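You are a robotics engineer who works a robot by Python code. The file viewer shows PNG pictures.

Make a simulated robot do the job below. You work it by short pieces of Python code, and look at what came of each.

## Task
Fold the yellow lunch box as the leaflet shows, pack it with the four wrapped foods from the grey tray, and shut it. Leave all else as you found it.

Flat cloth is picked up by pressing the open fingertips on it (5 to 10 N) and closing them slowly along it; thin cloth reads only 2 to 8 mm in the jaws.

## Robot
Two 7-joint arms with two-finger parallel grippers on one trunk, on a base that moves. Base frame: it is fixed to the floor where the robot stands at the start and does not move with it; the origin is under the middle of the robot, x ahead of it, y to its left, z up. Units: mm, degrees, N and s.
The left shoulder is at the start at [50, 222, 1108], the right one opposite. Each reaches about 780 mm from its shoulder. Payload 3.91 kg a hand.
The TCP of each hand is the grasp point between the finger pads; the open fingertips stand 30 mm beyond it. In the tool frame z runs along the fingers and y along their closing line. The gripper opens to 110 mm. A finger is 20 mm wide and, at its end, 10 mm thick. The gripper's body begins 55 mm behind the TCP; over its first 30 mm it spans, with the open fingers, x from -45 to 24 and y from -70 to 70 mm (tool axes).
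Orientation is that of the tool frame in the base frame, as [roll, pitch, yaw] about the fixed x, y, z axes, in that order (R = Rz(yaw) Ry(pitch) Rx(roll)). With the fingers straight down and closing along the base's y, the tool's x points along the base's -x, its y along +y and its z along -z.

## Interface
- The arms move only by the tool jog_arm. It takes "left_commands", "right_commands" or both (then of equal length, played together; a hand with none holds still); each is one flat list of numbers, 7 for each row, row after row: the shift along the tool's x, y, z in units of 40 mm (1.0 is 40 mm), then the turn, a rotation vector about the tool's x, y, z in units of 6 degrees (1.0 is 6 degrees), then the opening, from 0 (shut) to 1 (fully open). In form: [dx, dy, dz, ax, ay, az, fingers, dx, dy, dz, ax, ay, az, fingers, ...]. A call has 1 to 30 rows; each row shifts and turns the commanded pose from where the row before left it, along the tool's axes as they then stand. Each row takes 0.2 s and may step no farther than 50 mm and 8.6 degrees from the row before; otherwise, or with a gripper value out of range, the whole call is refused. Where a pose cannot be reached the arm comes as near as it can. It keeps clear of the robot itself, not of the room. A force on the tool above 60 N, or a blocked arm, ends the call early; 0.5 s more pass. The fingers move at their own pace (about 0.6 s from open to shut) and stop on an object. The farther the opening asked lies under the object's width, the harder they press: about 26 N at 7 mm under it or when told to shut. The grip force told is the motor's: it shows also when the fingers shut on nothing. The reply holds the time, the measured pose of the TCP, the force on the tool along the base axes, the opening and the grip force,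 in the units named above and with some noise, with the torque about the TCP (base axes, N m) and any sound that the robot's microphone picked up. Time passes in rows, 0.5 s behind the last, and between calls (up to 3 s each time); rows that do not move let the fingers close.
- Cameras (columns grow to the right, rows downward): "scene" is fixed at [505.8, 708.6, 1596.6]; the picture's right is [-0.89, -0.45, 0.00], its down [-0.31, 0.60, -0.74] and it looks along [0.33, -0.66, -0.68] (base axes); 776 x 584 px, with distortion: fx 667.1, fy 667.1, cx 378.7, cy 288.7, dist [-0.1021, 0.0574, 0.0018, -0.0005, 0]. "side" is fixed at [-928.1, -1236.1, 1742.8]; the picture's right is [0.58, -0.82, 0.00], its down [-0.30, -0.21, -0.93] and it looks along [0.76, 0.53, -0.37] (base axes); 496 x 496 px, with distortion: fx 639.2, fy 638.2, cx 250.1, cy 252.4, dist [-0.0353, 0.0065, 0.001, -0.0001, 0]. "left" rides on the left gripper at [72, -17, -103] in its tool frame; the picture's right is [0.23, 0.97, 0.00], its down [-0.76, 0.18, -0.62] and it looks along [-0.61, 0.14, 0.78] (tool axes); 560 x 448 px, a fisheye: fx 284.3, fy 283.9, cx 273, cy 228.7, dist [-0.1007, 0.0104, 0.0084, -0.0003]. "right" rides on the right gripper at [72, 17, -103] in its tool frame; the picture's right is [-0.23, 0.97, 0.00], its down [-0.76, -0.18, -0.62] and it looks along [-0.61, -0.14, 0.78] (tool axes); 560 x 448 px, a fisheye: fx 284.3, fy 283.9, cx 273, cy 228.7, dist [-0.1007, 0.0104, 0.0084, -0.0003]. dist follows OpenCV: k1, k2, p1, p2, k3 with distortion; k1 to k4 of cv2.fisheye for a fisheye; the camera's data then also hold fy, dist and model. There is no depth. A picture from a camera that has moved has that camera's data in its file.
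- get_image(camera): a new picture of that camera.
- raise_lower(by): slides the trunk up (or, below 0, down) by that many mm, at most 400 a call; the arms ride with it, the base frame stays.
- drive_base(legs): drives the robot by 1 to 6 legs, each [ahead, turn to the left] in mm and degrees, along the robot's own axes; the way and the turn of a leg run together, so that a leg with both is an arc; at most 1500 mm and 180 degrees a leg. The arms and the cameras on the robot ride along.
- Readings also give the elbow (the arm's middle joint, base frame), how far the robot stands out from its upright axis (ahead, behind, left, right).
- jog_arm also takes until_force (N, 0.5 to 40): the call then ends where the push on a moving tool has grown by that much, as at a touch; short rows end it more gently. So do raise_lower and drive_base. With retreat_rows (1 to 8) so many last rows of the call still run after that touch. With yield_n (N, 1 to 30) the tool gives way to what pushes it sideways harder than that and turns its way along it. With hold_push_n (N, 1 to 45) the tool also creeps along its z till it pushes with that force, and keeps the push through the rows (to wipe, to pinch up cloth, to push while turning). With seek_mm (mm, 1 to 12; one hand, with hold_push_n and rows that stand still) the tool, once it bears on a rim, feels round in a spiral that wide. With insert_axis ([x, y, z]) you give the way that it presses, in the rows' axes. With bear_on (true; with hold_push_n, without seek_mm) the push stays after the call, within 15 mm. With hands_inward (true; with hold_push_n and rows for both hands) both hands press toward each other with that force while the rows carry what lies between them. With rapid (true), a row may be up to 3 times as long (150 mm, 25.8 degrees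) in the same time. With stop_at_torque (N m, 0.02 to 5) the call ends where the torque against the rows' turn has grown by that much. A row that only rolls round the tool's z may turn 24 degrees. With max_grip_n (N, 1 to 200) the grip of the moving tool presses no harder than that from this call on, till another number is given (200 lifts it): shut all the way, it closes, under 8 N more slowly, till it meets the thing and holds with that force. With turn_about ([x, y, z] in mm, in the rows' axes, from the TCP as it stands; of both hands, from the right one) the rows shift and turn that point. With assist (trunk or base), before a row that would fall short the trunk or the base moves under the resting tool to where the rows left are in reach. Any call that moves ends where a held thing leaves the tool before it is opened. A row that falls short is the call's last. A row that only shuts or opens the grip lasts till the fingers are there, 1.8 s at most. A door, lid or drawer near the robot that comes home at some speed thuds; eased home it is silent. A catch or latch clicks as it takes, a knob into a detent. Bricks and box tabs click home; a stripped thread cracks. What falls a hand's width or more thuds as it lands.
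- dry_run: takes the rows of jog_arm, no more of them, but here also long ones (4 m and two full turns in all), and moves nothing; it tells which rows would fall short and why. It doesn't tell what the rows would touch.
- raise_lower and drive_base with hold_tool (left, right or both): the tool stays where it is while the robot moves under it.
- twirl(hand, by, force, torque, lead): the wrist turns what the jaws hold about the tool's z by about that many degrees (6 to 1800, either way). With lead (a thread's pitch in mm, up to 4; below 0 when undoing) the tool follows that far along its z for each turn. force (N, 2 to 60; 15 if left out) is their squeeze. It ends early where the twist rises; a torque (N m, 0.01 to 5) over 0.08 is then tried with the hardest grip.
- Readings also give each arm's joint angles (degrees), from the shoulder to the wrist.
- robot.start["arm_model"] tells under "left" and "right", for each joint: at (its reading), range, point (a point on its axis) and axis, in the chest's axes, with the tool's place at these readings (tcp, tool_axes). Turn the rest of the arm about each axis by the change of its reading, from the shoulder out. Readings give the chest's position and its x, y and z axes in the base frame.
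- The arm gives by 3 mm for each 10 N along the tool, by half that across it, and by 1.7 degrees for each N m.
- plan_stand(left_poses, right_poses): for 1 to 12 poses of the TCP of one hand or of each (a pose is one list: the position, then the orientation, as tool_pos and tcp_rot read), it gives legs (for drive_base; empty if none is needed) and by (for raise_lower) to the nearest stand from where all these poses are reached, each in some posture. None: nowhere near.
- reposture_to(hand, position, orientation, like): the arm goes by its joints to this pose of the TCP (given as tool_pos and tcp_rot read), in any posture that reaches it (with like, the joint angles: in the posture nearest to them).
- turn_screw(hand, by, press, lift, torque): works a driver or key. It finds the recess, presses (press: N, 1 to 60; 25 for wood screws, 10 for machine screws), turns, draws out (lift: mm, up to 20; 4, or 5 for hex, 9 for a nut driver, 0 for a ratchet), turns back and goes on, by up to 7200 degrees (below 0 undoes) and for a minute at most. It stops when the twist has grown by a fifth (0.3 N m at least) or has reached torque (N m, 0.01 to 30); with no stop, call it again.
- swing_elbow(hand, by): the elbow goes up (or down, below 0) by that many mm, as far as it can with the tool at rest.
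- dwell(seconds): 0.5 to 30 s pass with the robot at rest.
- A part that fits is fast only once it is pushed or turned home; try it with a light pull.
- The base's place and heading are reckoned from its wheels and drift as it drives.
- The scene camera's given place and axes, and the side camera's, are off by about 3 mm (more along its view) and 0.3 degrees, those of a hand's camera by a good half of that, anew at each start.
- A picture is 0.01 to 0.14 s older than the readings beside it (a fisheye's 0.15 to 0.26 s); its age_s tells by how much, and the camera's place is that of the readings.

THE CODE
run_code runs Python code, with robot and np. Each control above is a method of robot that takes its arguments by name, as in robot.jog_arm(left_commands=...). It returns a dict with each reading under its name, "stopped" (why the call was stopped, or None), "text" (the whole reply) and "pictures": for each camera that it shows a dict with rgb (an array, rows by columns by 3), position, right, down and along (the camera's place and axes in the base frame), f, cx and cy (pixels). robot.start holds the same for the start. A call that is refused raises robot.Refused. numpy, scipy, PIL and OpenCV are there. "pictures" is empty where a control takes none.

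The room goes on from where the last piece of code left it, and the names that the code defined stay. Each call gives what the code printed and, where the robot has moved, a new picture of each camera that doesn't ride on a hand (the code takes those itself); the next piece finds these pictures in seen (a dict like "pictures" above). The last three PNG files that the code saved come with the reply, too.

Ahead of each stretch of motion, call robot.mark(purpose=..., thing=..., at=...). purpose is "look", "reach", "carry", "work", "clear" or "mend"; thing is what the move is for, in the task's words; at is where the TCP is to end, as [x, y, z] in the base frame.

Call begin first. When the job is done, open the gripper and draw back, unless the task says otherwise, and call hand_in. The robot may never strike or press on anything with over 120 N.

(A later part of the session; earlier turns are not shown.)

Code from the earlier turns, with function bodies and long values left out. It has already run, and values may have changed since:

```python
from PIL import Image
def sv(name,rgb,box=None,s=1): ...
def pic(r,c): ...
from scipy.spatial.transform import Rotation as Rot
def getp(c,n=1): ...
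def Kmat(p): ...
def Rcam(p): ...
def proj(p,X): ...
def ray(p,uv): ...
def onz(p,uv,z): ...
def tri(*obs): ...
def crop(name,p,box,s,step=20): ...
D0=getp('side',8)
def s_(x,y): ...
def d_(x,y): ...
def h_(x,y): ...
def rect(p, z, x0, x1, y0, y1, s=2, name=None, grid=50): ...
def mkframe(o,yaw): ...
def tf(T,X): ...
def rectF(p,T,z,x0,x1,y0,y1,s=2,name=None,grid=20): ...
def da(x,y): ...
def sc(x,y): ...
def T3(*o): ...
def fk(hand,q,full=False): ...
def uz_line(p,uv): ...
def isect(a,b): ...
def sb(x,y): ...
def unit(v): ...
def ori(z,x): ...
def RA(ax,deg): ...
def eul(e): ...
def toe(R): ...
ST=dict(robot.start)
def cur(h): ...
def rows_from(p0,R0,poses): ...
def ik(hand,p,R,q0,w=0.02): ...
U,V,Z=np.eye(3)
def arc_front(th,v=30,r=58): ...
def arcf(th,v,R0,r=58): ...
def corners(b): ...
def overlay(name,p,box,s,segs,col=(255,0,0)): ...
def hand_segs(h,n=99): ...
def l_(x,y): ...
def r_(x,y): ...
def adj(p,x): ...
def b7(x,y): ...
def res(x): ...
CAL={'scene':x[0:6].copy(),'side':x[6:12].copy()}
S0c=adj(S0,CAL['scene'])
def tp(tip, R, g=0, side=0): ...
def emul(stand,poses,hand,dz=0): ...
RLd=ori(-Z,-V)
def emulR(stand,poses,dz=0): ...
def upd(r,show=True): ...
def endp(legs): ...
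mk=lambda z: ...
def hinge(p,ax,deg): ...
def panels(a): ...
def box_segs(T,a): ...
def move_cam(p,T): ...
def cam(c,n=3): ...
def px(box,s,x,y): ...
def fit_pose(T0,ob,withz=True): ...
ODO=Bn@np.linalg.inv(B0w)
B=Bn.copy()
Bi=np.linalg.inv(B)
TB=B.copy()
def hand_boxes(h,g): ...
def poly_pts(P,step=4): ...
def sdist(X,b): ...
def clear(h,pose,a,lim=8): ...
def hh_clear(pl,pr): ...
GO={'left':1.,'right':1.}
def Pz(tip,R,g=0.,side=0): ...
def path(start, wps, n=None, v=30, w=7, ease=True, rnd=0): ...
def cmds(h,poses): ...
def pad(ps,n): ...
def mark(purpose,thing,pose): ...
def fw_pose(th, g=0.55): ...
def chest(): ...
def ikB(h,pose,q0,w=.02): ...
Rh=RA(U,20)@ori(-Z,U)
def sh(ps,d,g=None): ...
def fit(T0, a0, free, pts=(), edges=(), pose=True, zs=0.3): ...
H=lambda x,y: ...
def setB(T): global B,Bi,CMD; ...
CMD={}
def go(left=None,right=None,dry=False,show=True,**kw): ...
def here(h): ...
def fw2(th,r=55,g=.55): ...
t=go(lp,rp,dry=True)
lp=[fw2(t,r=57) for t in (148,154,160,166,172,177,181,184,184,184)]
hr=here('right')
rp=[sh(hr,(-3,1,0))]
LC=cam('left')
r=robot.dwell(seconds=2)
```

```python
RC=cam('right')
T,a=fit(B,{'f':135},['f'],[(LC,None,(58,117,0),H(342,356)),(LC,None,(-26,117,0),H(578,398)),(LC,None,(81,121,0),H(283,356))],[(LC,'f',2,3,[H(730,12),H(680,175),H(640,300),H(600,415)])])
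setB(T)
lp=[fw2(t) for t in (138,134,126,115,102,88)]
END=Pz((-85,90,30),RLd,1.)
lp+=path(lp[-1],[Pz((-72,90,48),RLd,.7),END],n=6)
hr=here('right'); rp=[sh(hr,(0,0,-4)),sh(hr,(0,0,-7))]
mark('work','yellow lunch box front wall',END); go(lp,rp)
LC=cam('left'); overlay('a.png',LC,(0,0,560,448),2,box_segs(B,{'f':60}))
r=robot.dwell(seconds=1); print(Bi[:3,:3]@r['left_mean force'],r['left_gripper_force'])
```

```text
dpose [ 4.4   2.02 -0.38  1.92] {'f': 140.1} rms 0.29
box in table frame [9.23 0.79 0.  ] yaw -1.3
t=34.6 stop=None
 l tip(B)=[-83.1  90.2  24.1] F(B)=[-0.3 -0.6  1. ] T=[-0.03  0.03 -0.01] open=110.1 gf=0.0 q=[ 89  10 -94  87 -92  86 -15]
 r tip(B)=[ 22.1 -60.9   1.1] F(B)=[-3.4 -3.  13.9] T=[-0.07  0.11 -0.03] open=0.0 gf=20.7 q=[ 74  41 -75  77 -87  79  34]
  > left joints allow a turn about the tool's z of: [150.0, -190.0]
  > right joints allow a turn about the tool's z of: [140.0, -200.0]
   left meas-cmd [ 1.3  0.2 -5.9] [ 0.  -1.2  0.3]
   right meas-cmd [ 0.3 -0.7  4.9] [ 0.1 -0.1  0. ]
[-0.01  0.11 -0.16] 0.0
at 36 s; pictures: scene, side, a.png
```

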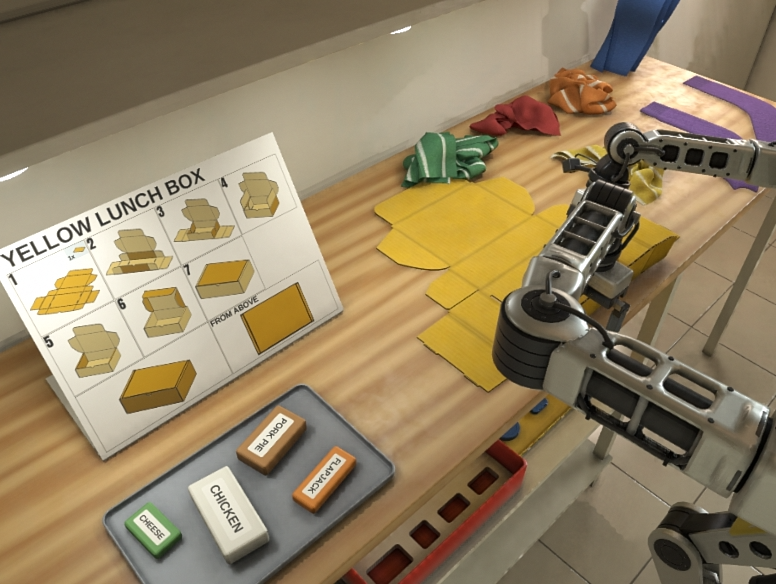

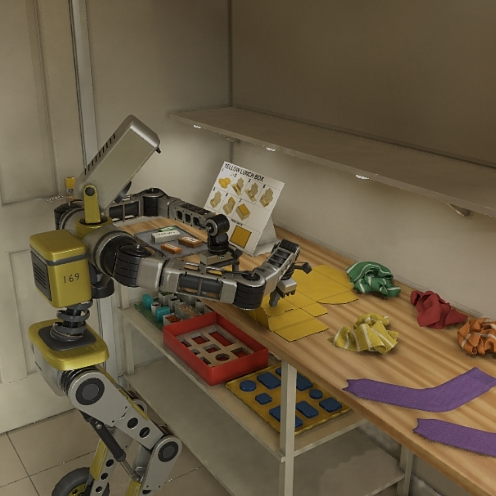

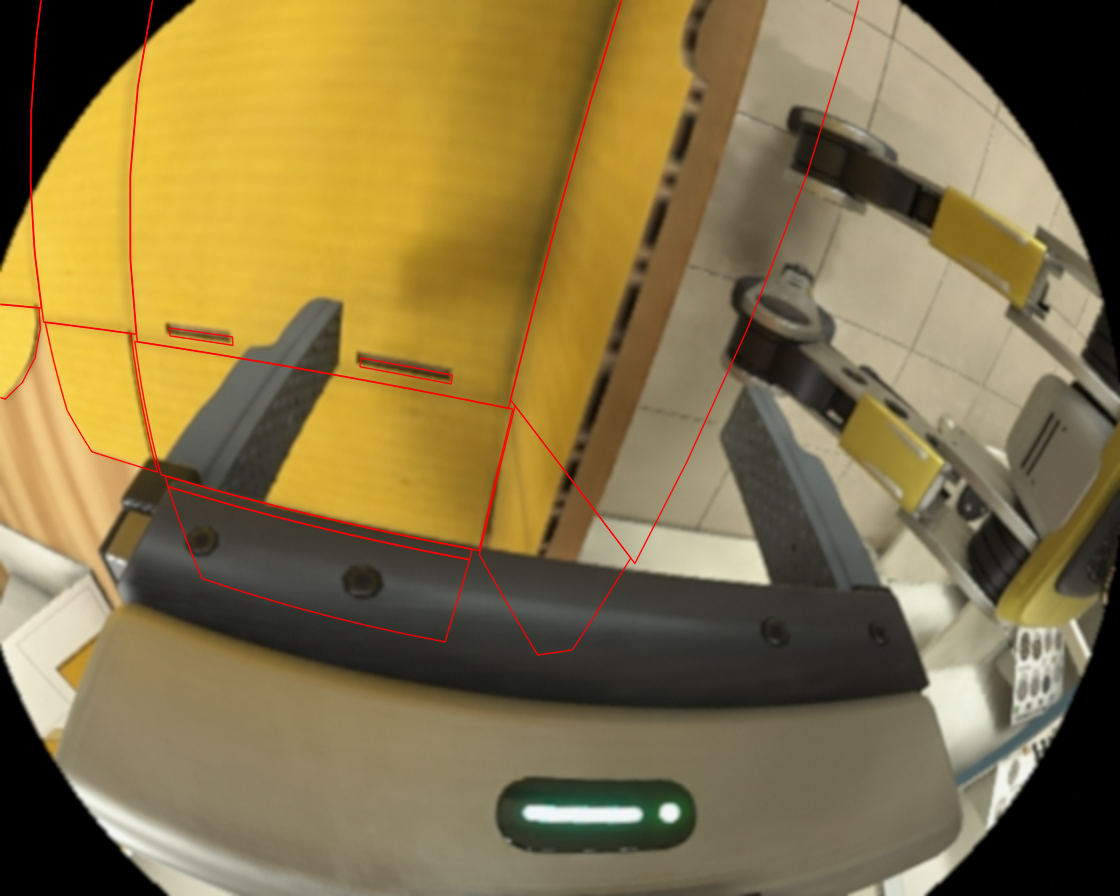

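```python
CMD['left']=cur('left')
T,a=fit(B,{'f':80},['f'],[(LC,'slot1L',None,H(199,333)),(LC,'slot-1L',None,H(404,366))],[(LC,'f',2,3,[H(682,137),H(642,258),H(592,410),H(570,475)])])
RC=cam('right'); overlay('b.png',RC,(0,0,560,448),2,box_segs(T,a))
SC=cam('scene'); overlay('c.png',SC,(360,130,710,410),4,box_segs(T,a))
LC=cam('left'); overlay('a.png',LC,(0,0,560,448),2,box_segs(T,a))
```

```text
dpose [ 0.86 -1.05  0.18 -0.52] {'f': 81.0} rms 0.14
at 36 s; pictures: b.png, c.png, a.png
```

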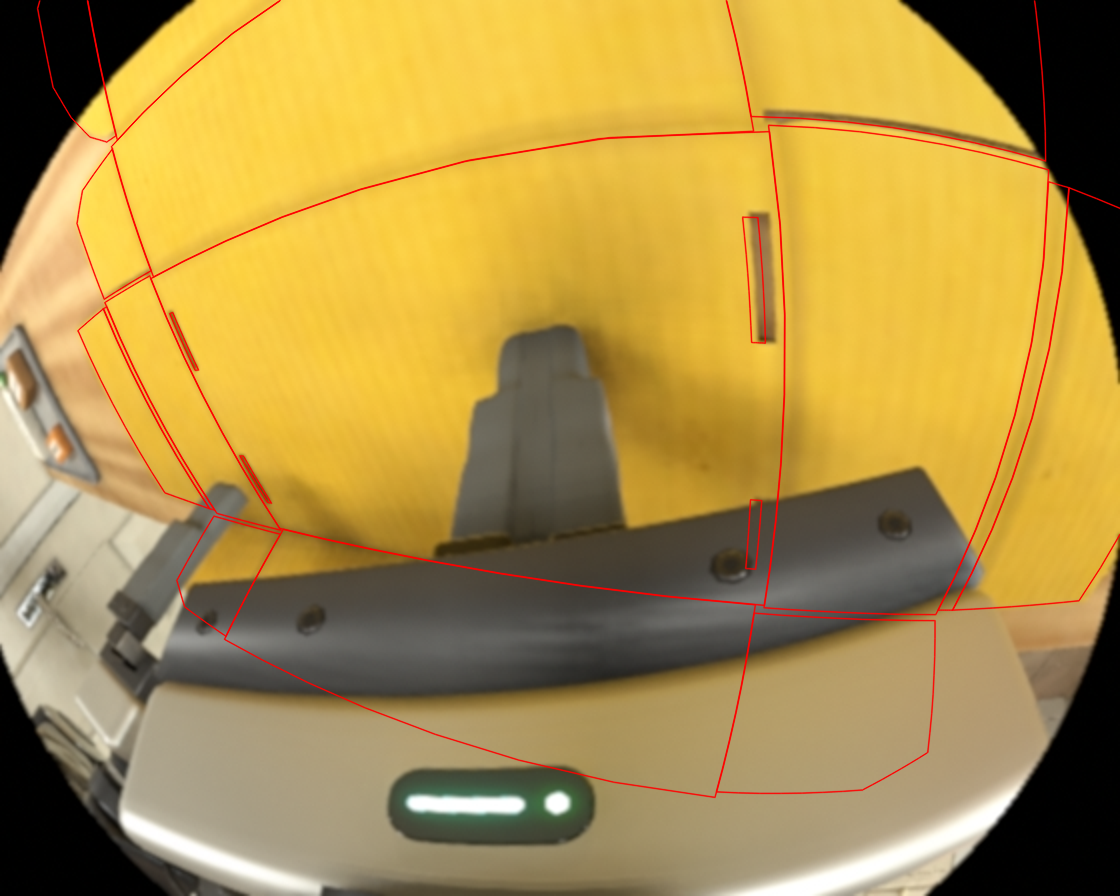

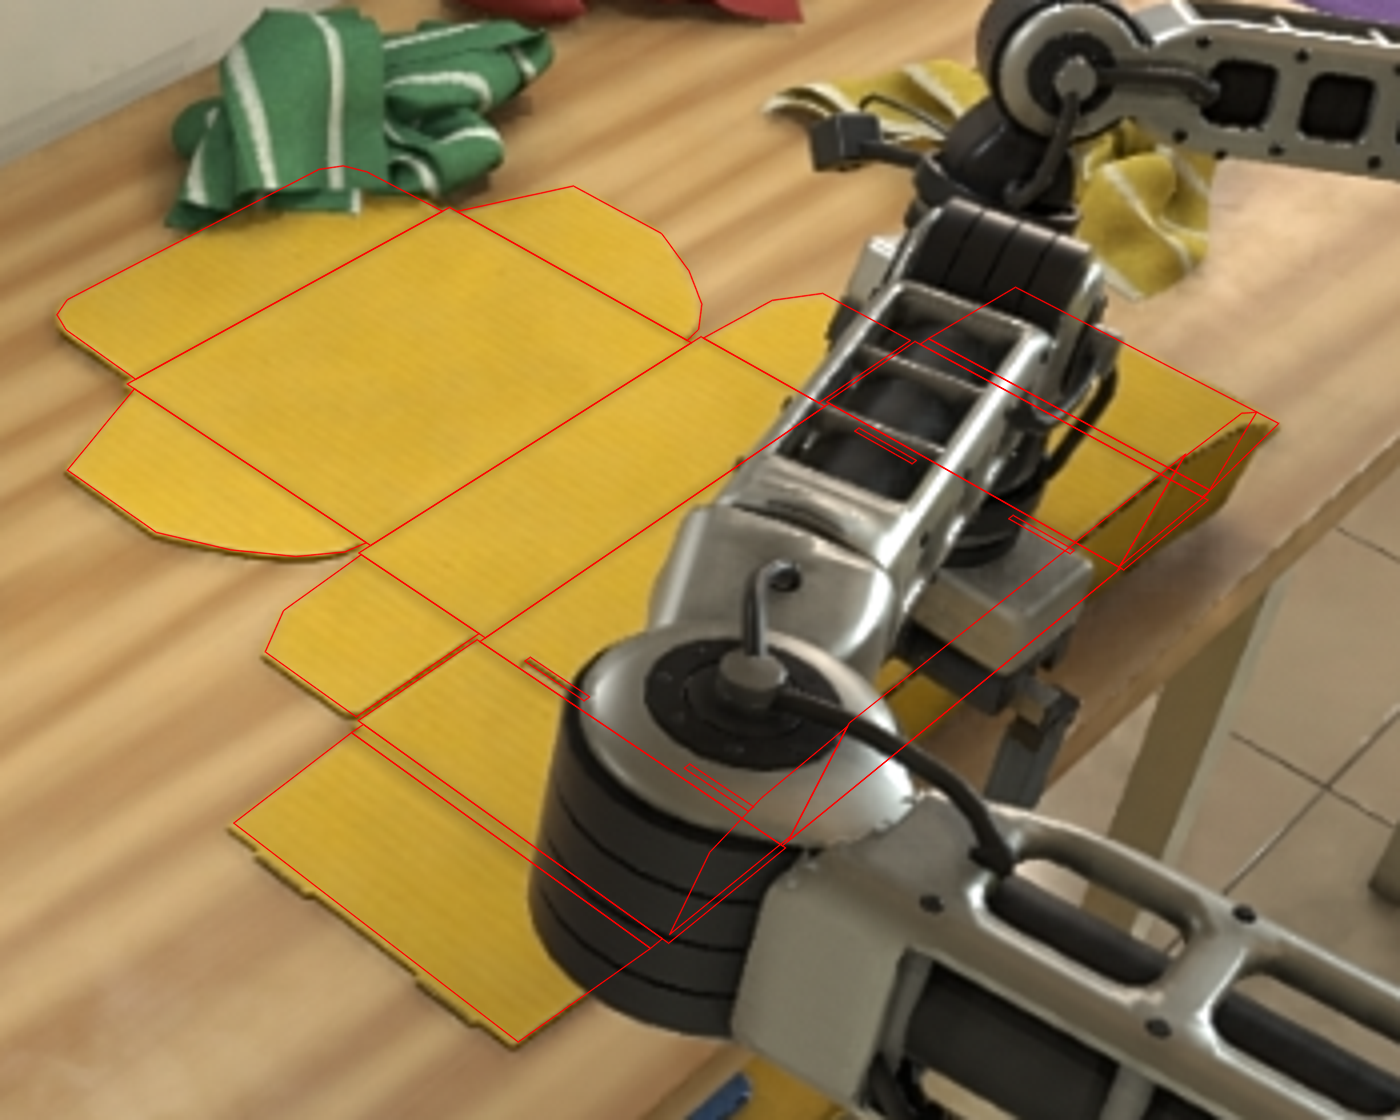

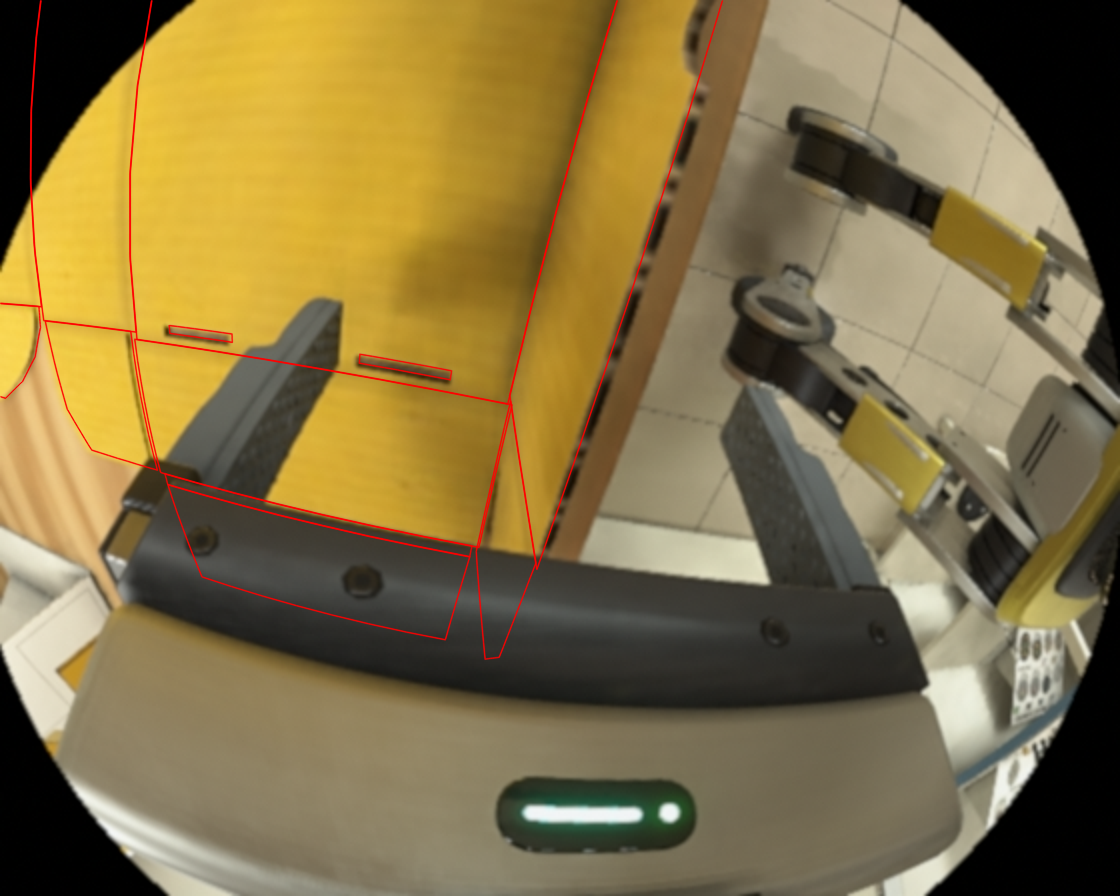

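```python
setB(T); ANG={'f':81,'efL':-8,'efR':-8}
def xf(T,pose): return (tf(T,pose[0]),T[:3,:3]@pose[1],pose[2])
def low(h,pose): return min((corners(b)@pose[1].T+pose[0])[:,2].min() for b in hand_boxes(h,pose[2]))
def dirn(yaw,slant,sg=1):
    # pointing inward (sg=+1: to +v), turned by yaw toward +u, slant below level
    y,s=np.radians([yaw,slant]); return np.array([np.cos(s)*np.sin(y),sg*np.cos(s)*np.cos(y),-np.sin(s)])
Bnew=TB@mkframe([-35,90,0],0); D=Bi@Bnew
qR=np.array(ST['right_joint angles'])
for rho in (10,12,14):
  Tr=hinge([0,150,0],-U,rho)
  for tip,yw,sl in [((185,-128,8),18,35),((190,-132,8),20,33),((190,-130,8),22,38),((200,-135,8),28,35)]:
    ps=Pz(tip,ori(dirn(yw,sl),U),0.); q,e=ikB('right',xf(D,ps),qR)
    print(rho,tip,yw,sl,'ik',round(e,1),q.round(),'low %.0f'%low('right',ps),clear('right',xf(np.linalg.inv(Tr),ps),ANG,12))
```

```text
box in table frame [10.07 -0.28  0.  ] yaw -1.1
10 (185, -128, 8) 18 35 ik 0.0 [ 67.  24. -55.  33. -68.  69.  -1.] low -2 ['fin-/ebR 11', 'body/ebR 4', 'lump/ebR 10', 'fin-/dR 7']
10 (190, -132, 8) 20 33 ik 0.0 [ 66.  25. -53.  33. -67.  67.  -2.] low -2 ['body/ebR 7', 'lump/ebR 11', 'fin-/dR 10']
10 (190, -130, 8) 22 38 ik 0.0 [ 66.  27. -57.  39. -71.  64.   3.] low -2 ['body/ebR 5', 'lump/ebR 8', 'fin-/dR 5']
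10 (200, -135, 8) 28 35 ik 0.0 [ 64.  29. -55.  44. -71.  58.   4.] low -2 ['body/ebR 7', 'lump/ebR 4', 'fin-/dR 7']
12 (185, -128, 8) 18 35 ik 0.0 [ 67.  24. -55.  33. -68.  69.  -1.] low -2 ['body/ebR 1', 'lump/ebR 5']
12 (190, -132, 8) 20 33 ik 0.0 [ 66.  25. -53.  33. -67.  67.  -2.] low -2 ['body/ebR 4', 'lump/ebR 6']
12 (190, -130, 8) 22 38 ik 0.0 [ 66.  27. -57.  39. -71.  64.   3.] low -2 ['body/ebR 2', 'lump/ebR 2']
12 (200, -135, 8) 28 35 ik 0.0 [ 64.  29. -55.  44. -71.  58.   4.] low -2 ['body/ebR 4', 'lump/ebR -1']
14 (185, -128, 8) 18 35 ik 0.0 [ 67.  24. -55.  33. -68.  69.  -1.] low -2 ['body/ebR -1', 'lump/ebR 2']
14 (190, -132, 8) 20 33 ik 0.0 [ 66.  25. -53.  33. -67.  67.  -2.] low -2 ['body/ebR 2', 'lump/ebR 7']
14 (190, -130, 8) 22 38 ik 0.0 [ 66.  27. -57.  39. -71.  64.   3.] low -2 ['body/ebR -1', 'lump/ebR -3']
14 (200, -135, 8) 28 35 ik 0.0 [ 64.  29. -55.  44. -71.  58.   4.] low -2 ['body/ebR 2', 'lump/ebR 3']
at 36 s; pictures: none, as the robot has not moved
```

```python
def wallgrip(th,v,r=14,g=0.):
    t=np.radians(th); w=np.array([-np.cos(t),0,np.sin(t)]); nrm=np.array([np.sin(t),0,np.cos(t)])
    return Pz(np.array([-78.5,v,-1.5])+w*r,RA(V,th-90)@RLd,g)
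G=wallgrip(82,50)
lp=path(here('left'),[sh(G,(0,0,0),.25)],n=7)+[sh(G,(0,0,0),g) for g in(.1,.02,0,0)]
hr=here('right'); WAIT=Pz((95,-95,95),ori(dirn(10,42),U),0.)
rp=path(hr,[sh(hr,(0,-5,35)),WAIT],n=11,rnd=.5)
print(min(hh_clear(a,b) for a,b in zip(lp,rp)),[clear('left',p,ANG,3) for p in lp[:7]])
t=go(lp,rp,dry=True)
if 'every' in t:
    mark('reach','yellow lunch box front wall',G); go(lp,rp)
    LC=cam('left'); overlay('a.png',LC,(0,0,560,448),2,box_segs(B,ANG))
    if 0.5<ST['left_opening']<5 or ST['left_gripper_force']>10:
        Bnew=TB@mkframe([-25,90,0],0); D=Bi@Bnew
        lp=path(G,[sh(xf(D,G),(0,0,1))],n=9)
        mark('carry','yellow lunch box',lp[-1]); go(lp); setB(Bnew)
        LC=cam('left'); overlay('b.png',LC,(0,0,560,448),2,box_segs(B,ANG))
        SC=cam('scene'); overlay('c.png',SC,(320,130,710,440),3,box_segs(B,ANG))
```

```text
(54, 'cam', 'body') [[], [], [], [], [], [], []]
11 rows: every row is in reach
t=38.4 stop=None
 l tip(B)=[-81.7  51.1  13.3] F(B)=[0.4 0.6 2.8] T=[-0.04 -0.04  0.  ] open=3.1 gf=2.5 q=[ 89   3 -96  85 -98  83  -9]
 r tip(B)=[ 94.2 -95.9  91.2] F(B)=[ 0.5 -0.8  0.8] T=[-0.02  0.    0.02] open=0.0 gf=20.2 q=[ 74  39 -60  52 -67  80  12]
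  > left joints allow a turn about the tool's z of: [160.0, -180.0]
  > right joints allow a turn about the tool's z of: [160.0, -180.0]
   left meas-cmd [-1.   1.1  1. ] [-0.1  0.5  0.1]
   right meas-cmd [-0.8 -1.  -3.8] [ 0.1 -0.1  0. ]
t=41.2 stop=None
 l tip(B)=[-119.3  138.8   15.9] F(B)=[ 0.2 -1.1 -0.7] T=[-0.06 -0.02 -0.14] open=4.1 gf=5.1 q=[ 90  21 -96 108 -99  83  -3]
 r tip(B)=[ 94.3 -96.1  90.9] F(B)=[ 0.5 -1.4 -0.8] T=[-0.   -0.02  0.03] open=0.0 gf=19.9 q=[ 74  39 -60  52 -67  80  12]
  > left joints allow a turn about the tool's z of: [170.0, -180.0]
   left meas-cmd [-0.9  0.8  2.6] [-0.   0.6 -0.2]
box in table frame [-25.  90.   0.] yaw 0.0
at 41 s; pictures: scene, side, a.png, b.png, c.png
```

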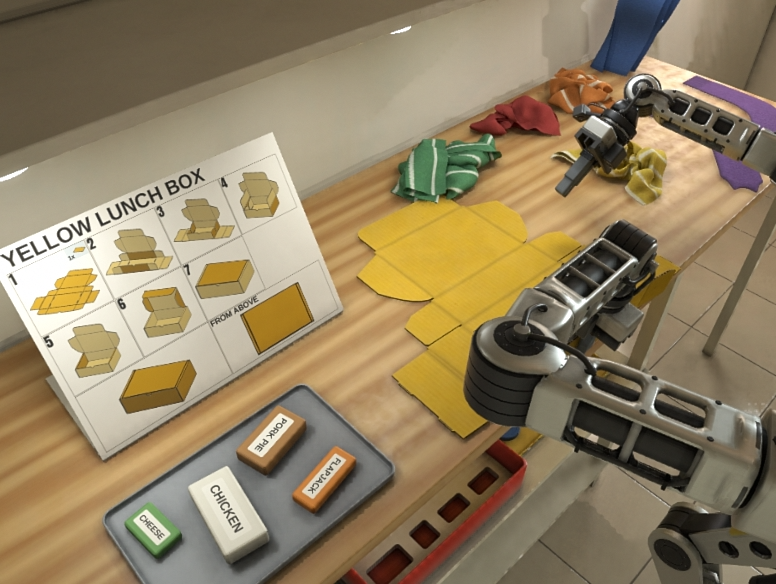

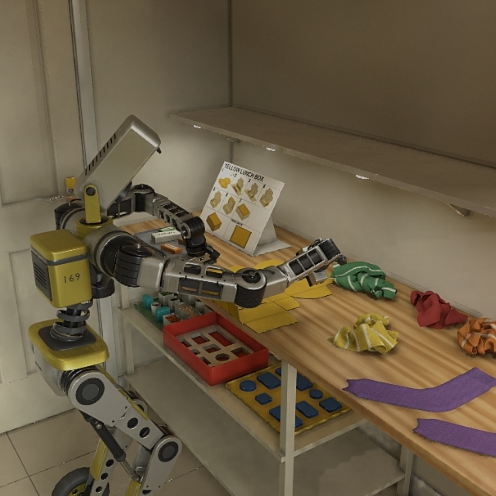

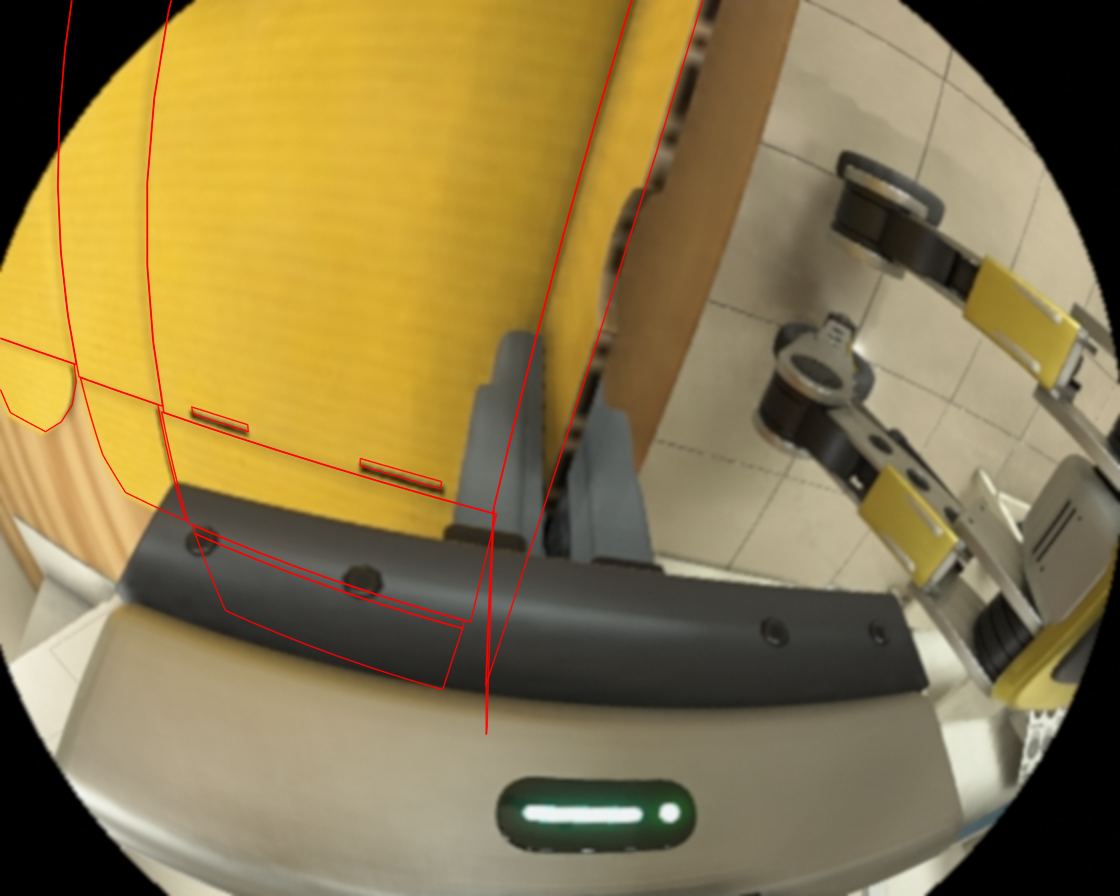

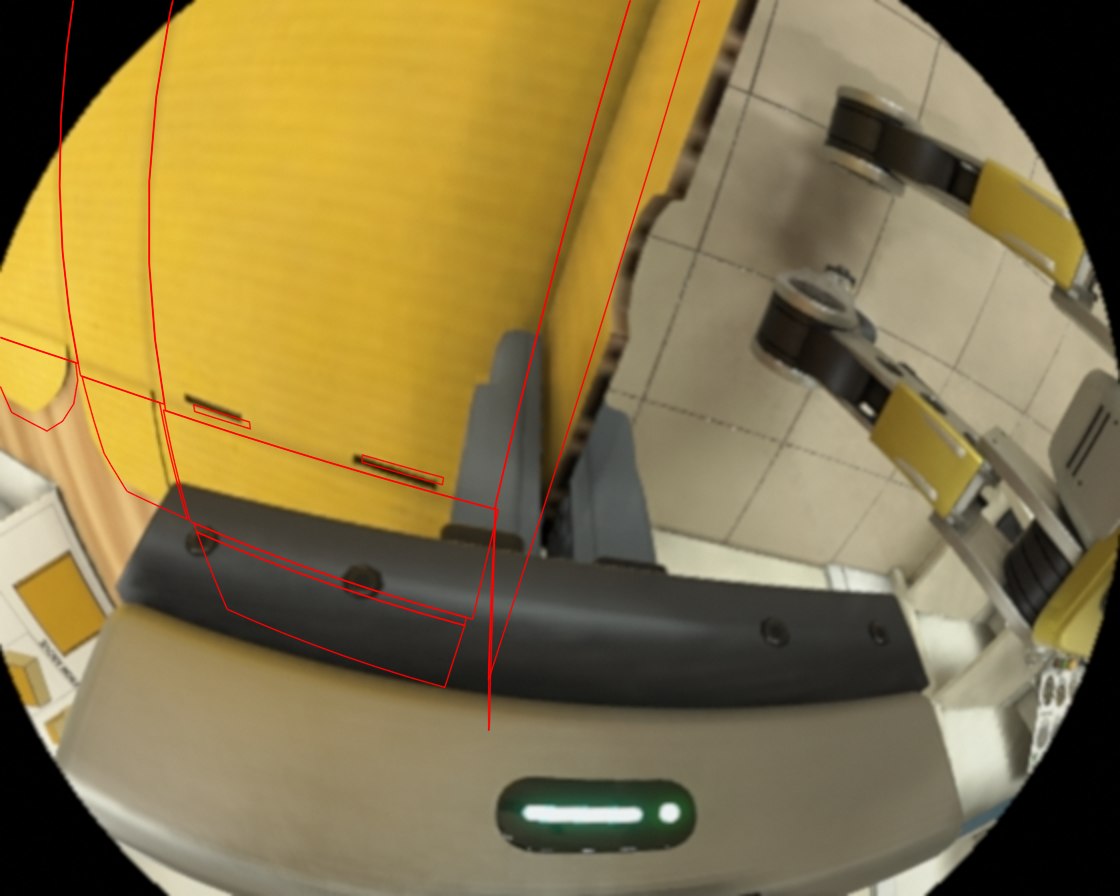

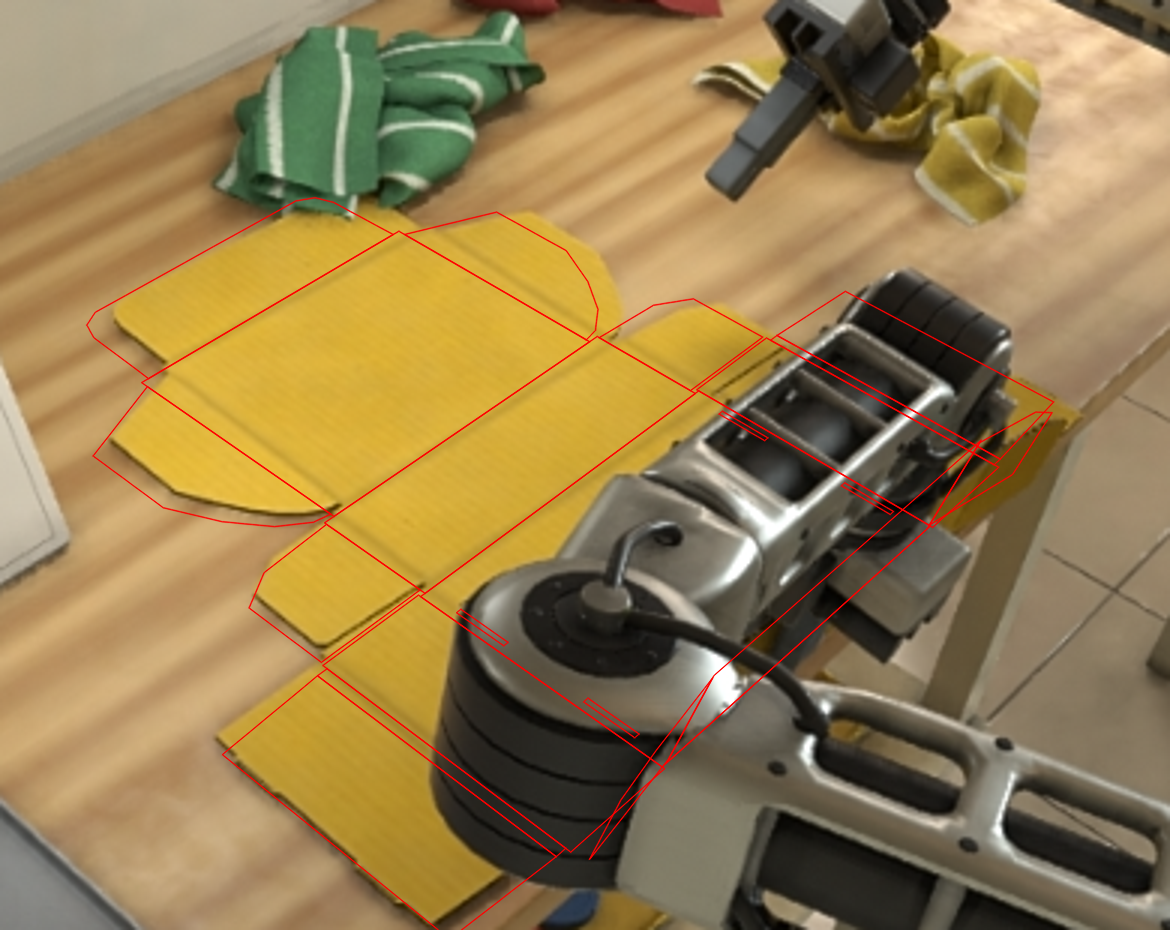

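```python
SC=cam('scene',6); DC=cam('side',6); RC=cam('right')
c3=lambda x,y:px((320,130),3,x,y)
T,a=fit(B,ANG,[],[(SC,'dL',5,c3(110,438)),(SC,'iL',2,c3(218,738)),(SC,'iL',3,c3(435,921)),(SC,None,(81,121.5,0),c3(424,585)),(SC,None,(154,112.5,0),c3(341,505)),(SC,'dR',5,c3(528,211)),(SC,None,(154,-112.5,0),c3(610,339))],zs=3)
setB(T)
S0o=move_cam(S0c,ODO); D0o=move_cam(adj(D0,CAL['side']),ODO)
a1=rectF(S0o,TB,0,240,520,-330,110,2.5); a2=rectF(SC,TB,0,240,520,-330,110,2.5); Image.fromarray(np.vstack([a1,a2])).save('a.png')
a1=rectF(D0o,TB,0,240,520,-330,110,2.5); a2=rectF(DC,TB,0,240,520,-330,110,2.5); Image.fromarray(np.vstack([a1,a2])).save('b.png')
overlay('c.png',RC,(0,0,560,448),2,box_segs(B,ANG))
```

```text
dpose [-4.08 -2.94 -2.78 -0.01] {} rms 0.54
box in table frame [-29.08  87.06   0.  ] yaw -2.8
at 41 s; pictures: a.png, b.png, c.png
```

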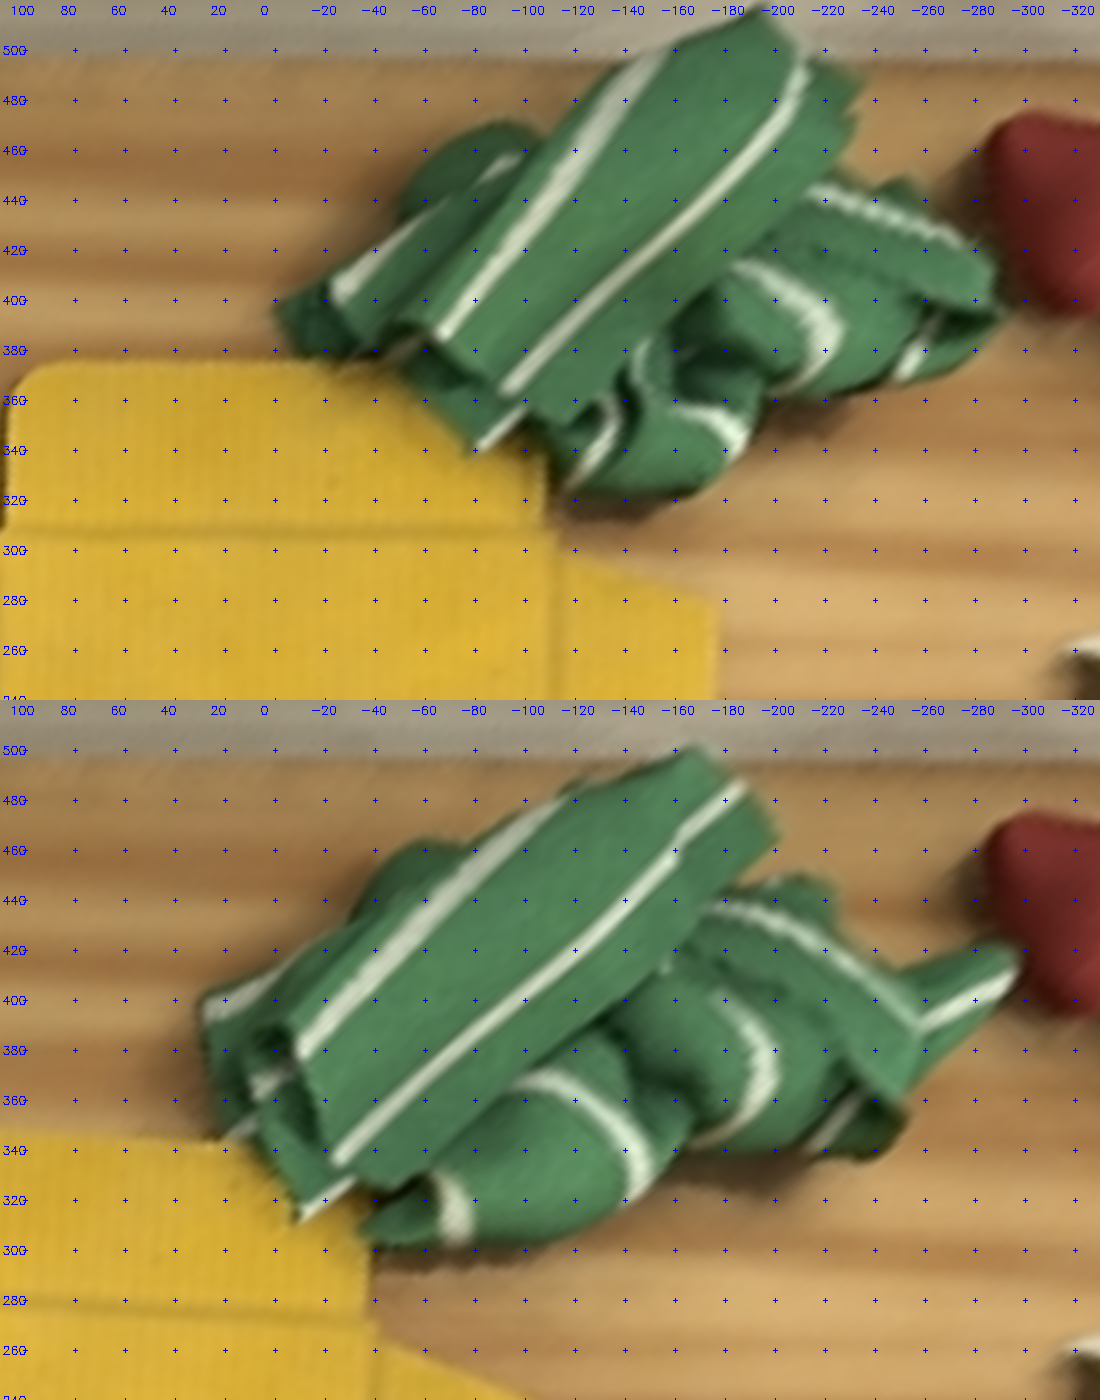

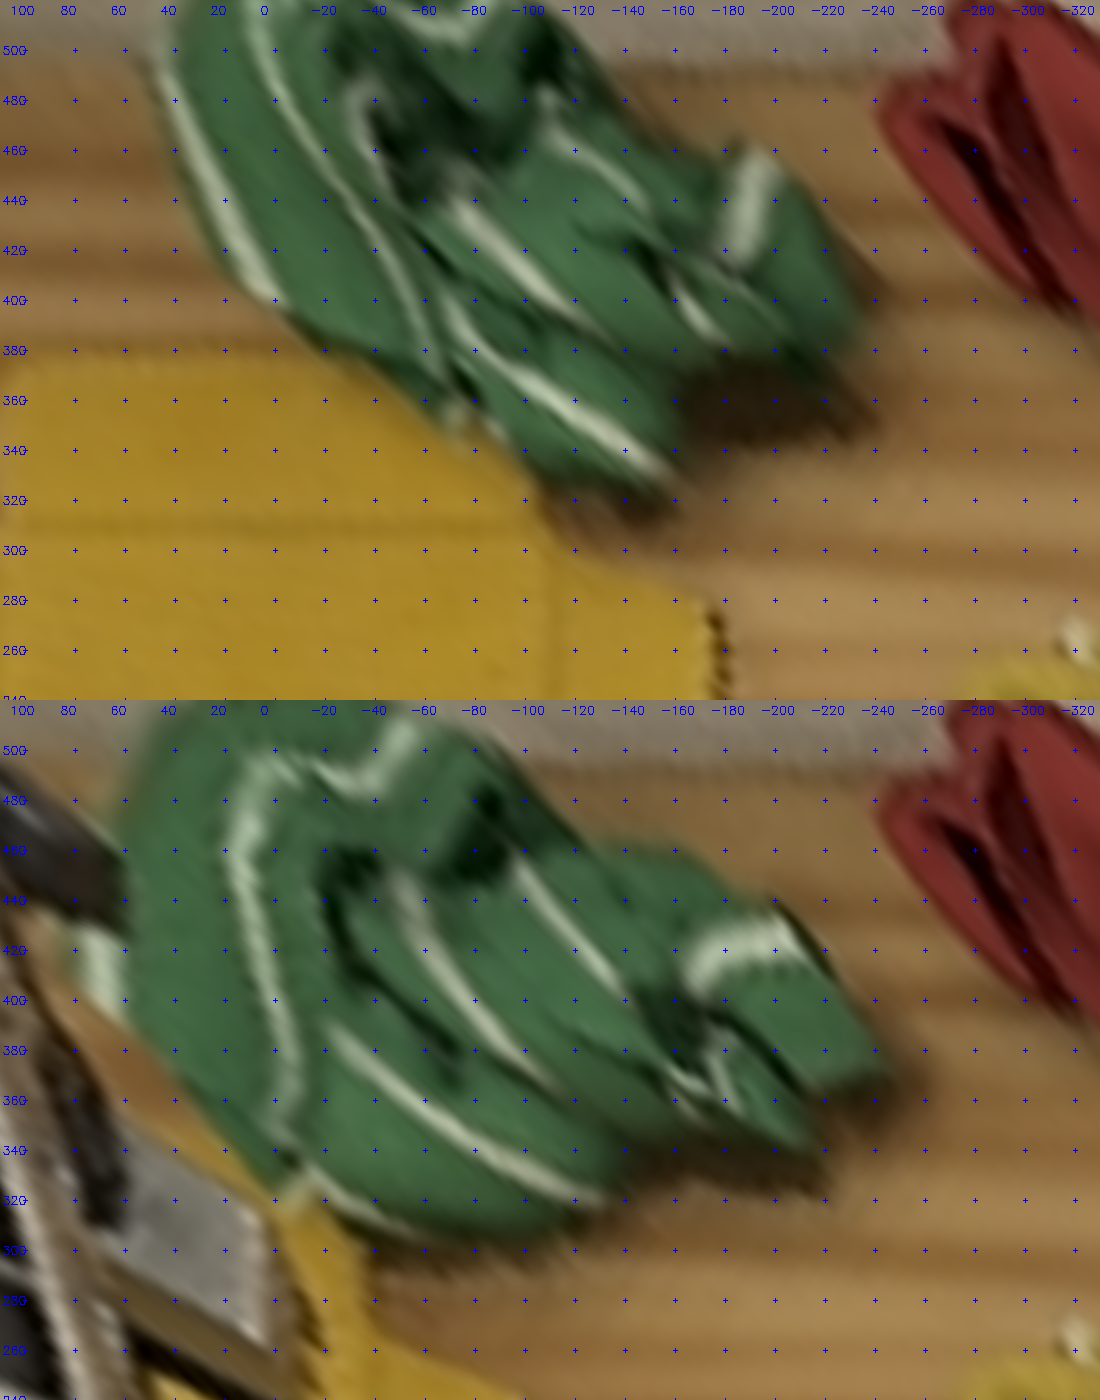

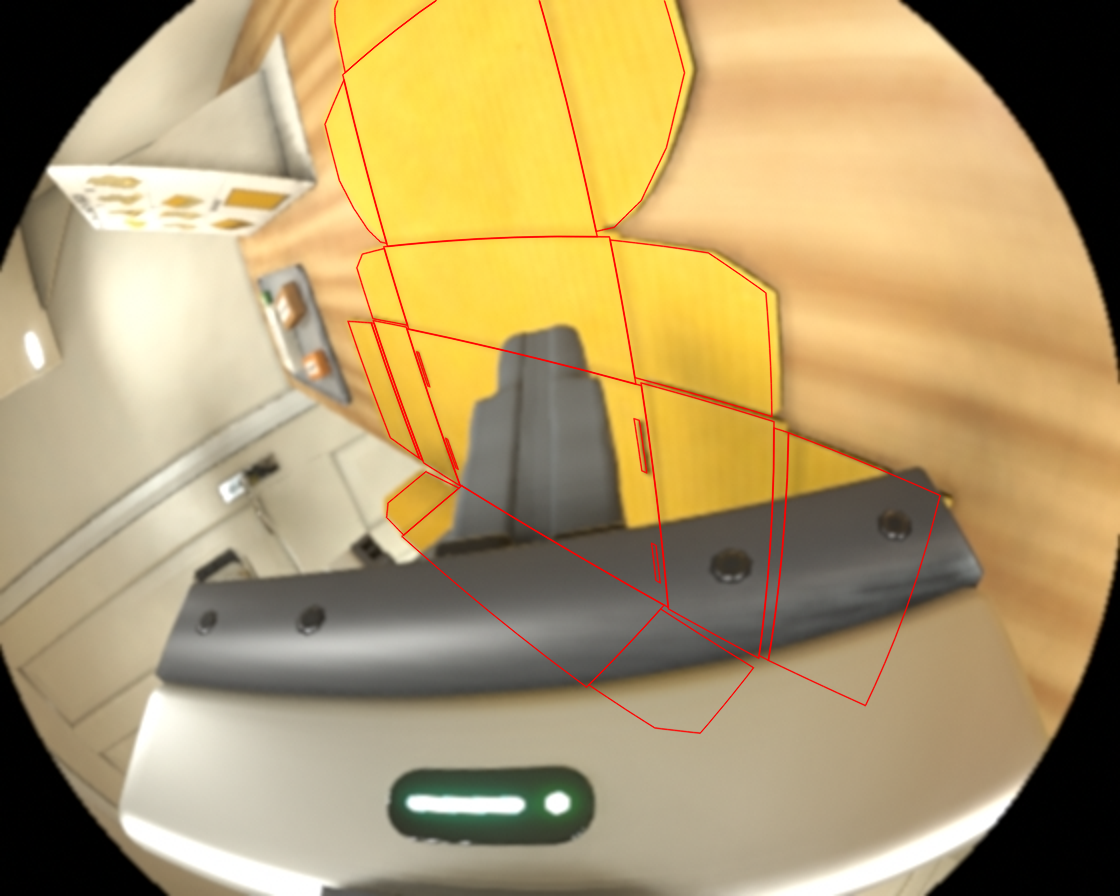

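```python
TBi=np.linalg.inv(TB)
def inT(pose): return xf(Bi@TB,pose)   # table-frame pose -> box frame
Rc=ori(dirn(80,28),Z)
C0=inT(Pz((298,38,10),Rc,0.)); C1=inT(Pz((352,-62,9),Rc,0.))
print(low('right',C0),low('right',C1))
robot.mark(purpose='mend',thing='green cloth',at=[float(a) for a in tf(B,C0[0])])
r=upd(robot.drive_base(legs=[[75,0]],hold_tool='left')); print(r['robot x, y, heading'],r['chest position'],r['trunk travel left (down, up)'])
CMD['left']=cur('left'); CMD['right']=cur('right')
print(ikB('right',C0,ST['right_joint angles']),ikB('right',C1,ST['right_joint angles']))
LC=cam('left'); RC=cam('right'); SC=cam('scene')
overlay('a.png',RC,(0,0,560,448),2,box_segs(B,ANG)); overlay('b.png',SC,(320,90,710,440),3,box_segs(B,ANG)+hand_segs('right',9))
```

```text
1.1705240714107283 0.17052407141072834
t=43.2 stop=None
 l tip(B)=[-79.8  51.7  15.7] F(B)=[ 1.   0.1 -0.9] T=[ 0.07 -0.   -0.08] open=3.7 gf=4.2 q=[  90   21  -97  122 -101   86   12]
 r tip(B)=[ 218.  -171.4   91.1] F(B)=[-0.5  0.4 -0.1] T=[-0.    0.03 -0.01] open=0.0 gf=20.3 q=[ 74  39 -60  52 -67  80  12]
[227.3, 72.5, -19.4] [231.6, 76.5, 1109.5] [-352.0, 131.0]
(array([  77.05,   19.4 ,  -98.69,   63.98, -161.  ,   36.11,   80.22]), np.float64(0.23016358515400323)) (array([  64.03,   19.15,  -62.48,   44.41, -144.81,   25.18,   28.42]), np.float64(0.03825012151432869))
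at 43 s; pictures: scene, side, a.png, b.png
```

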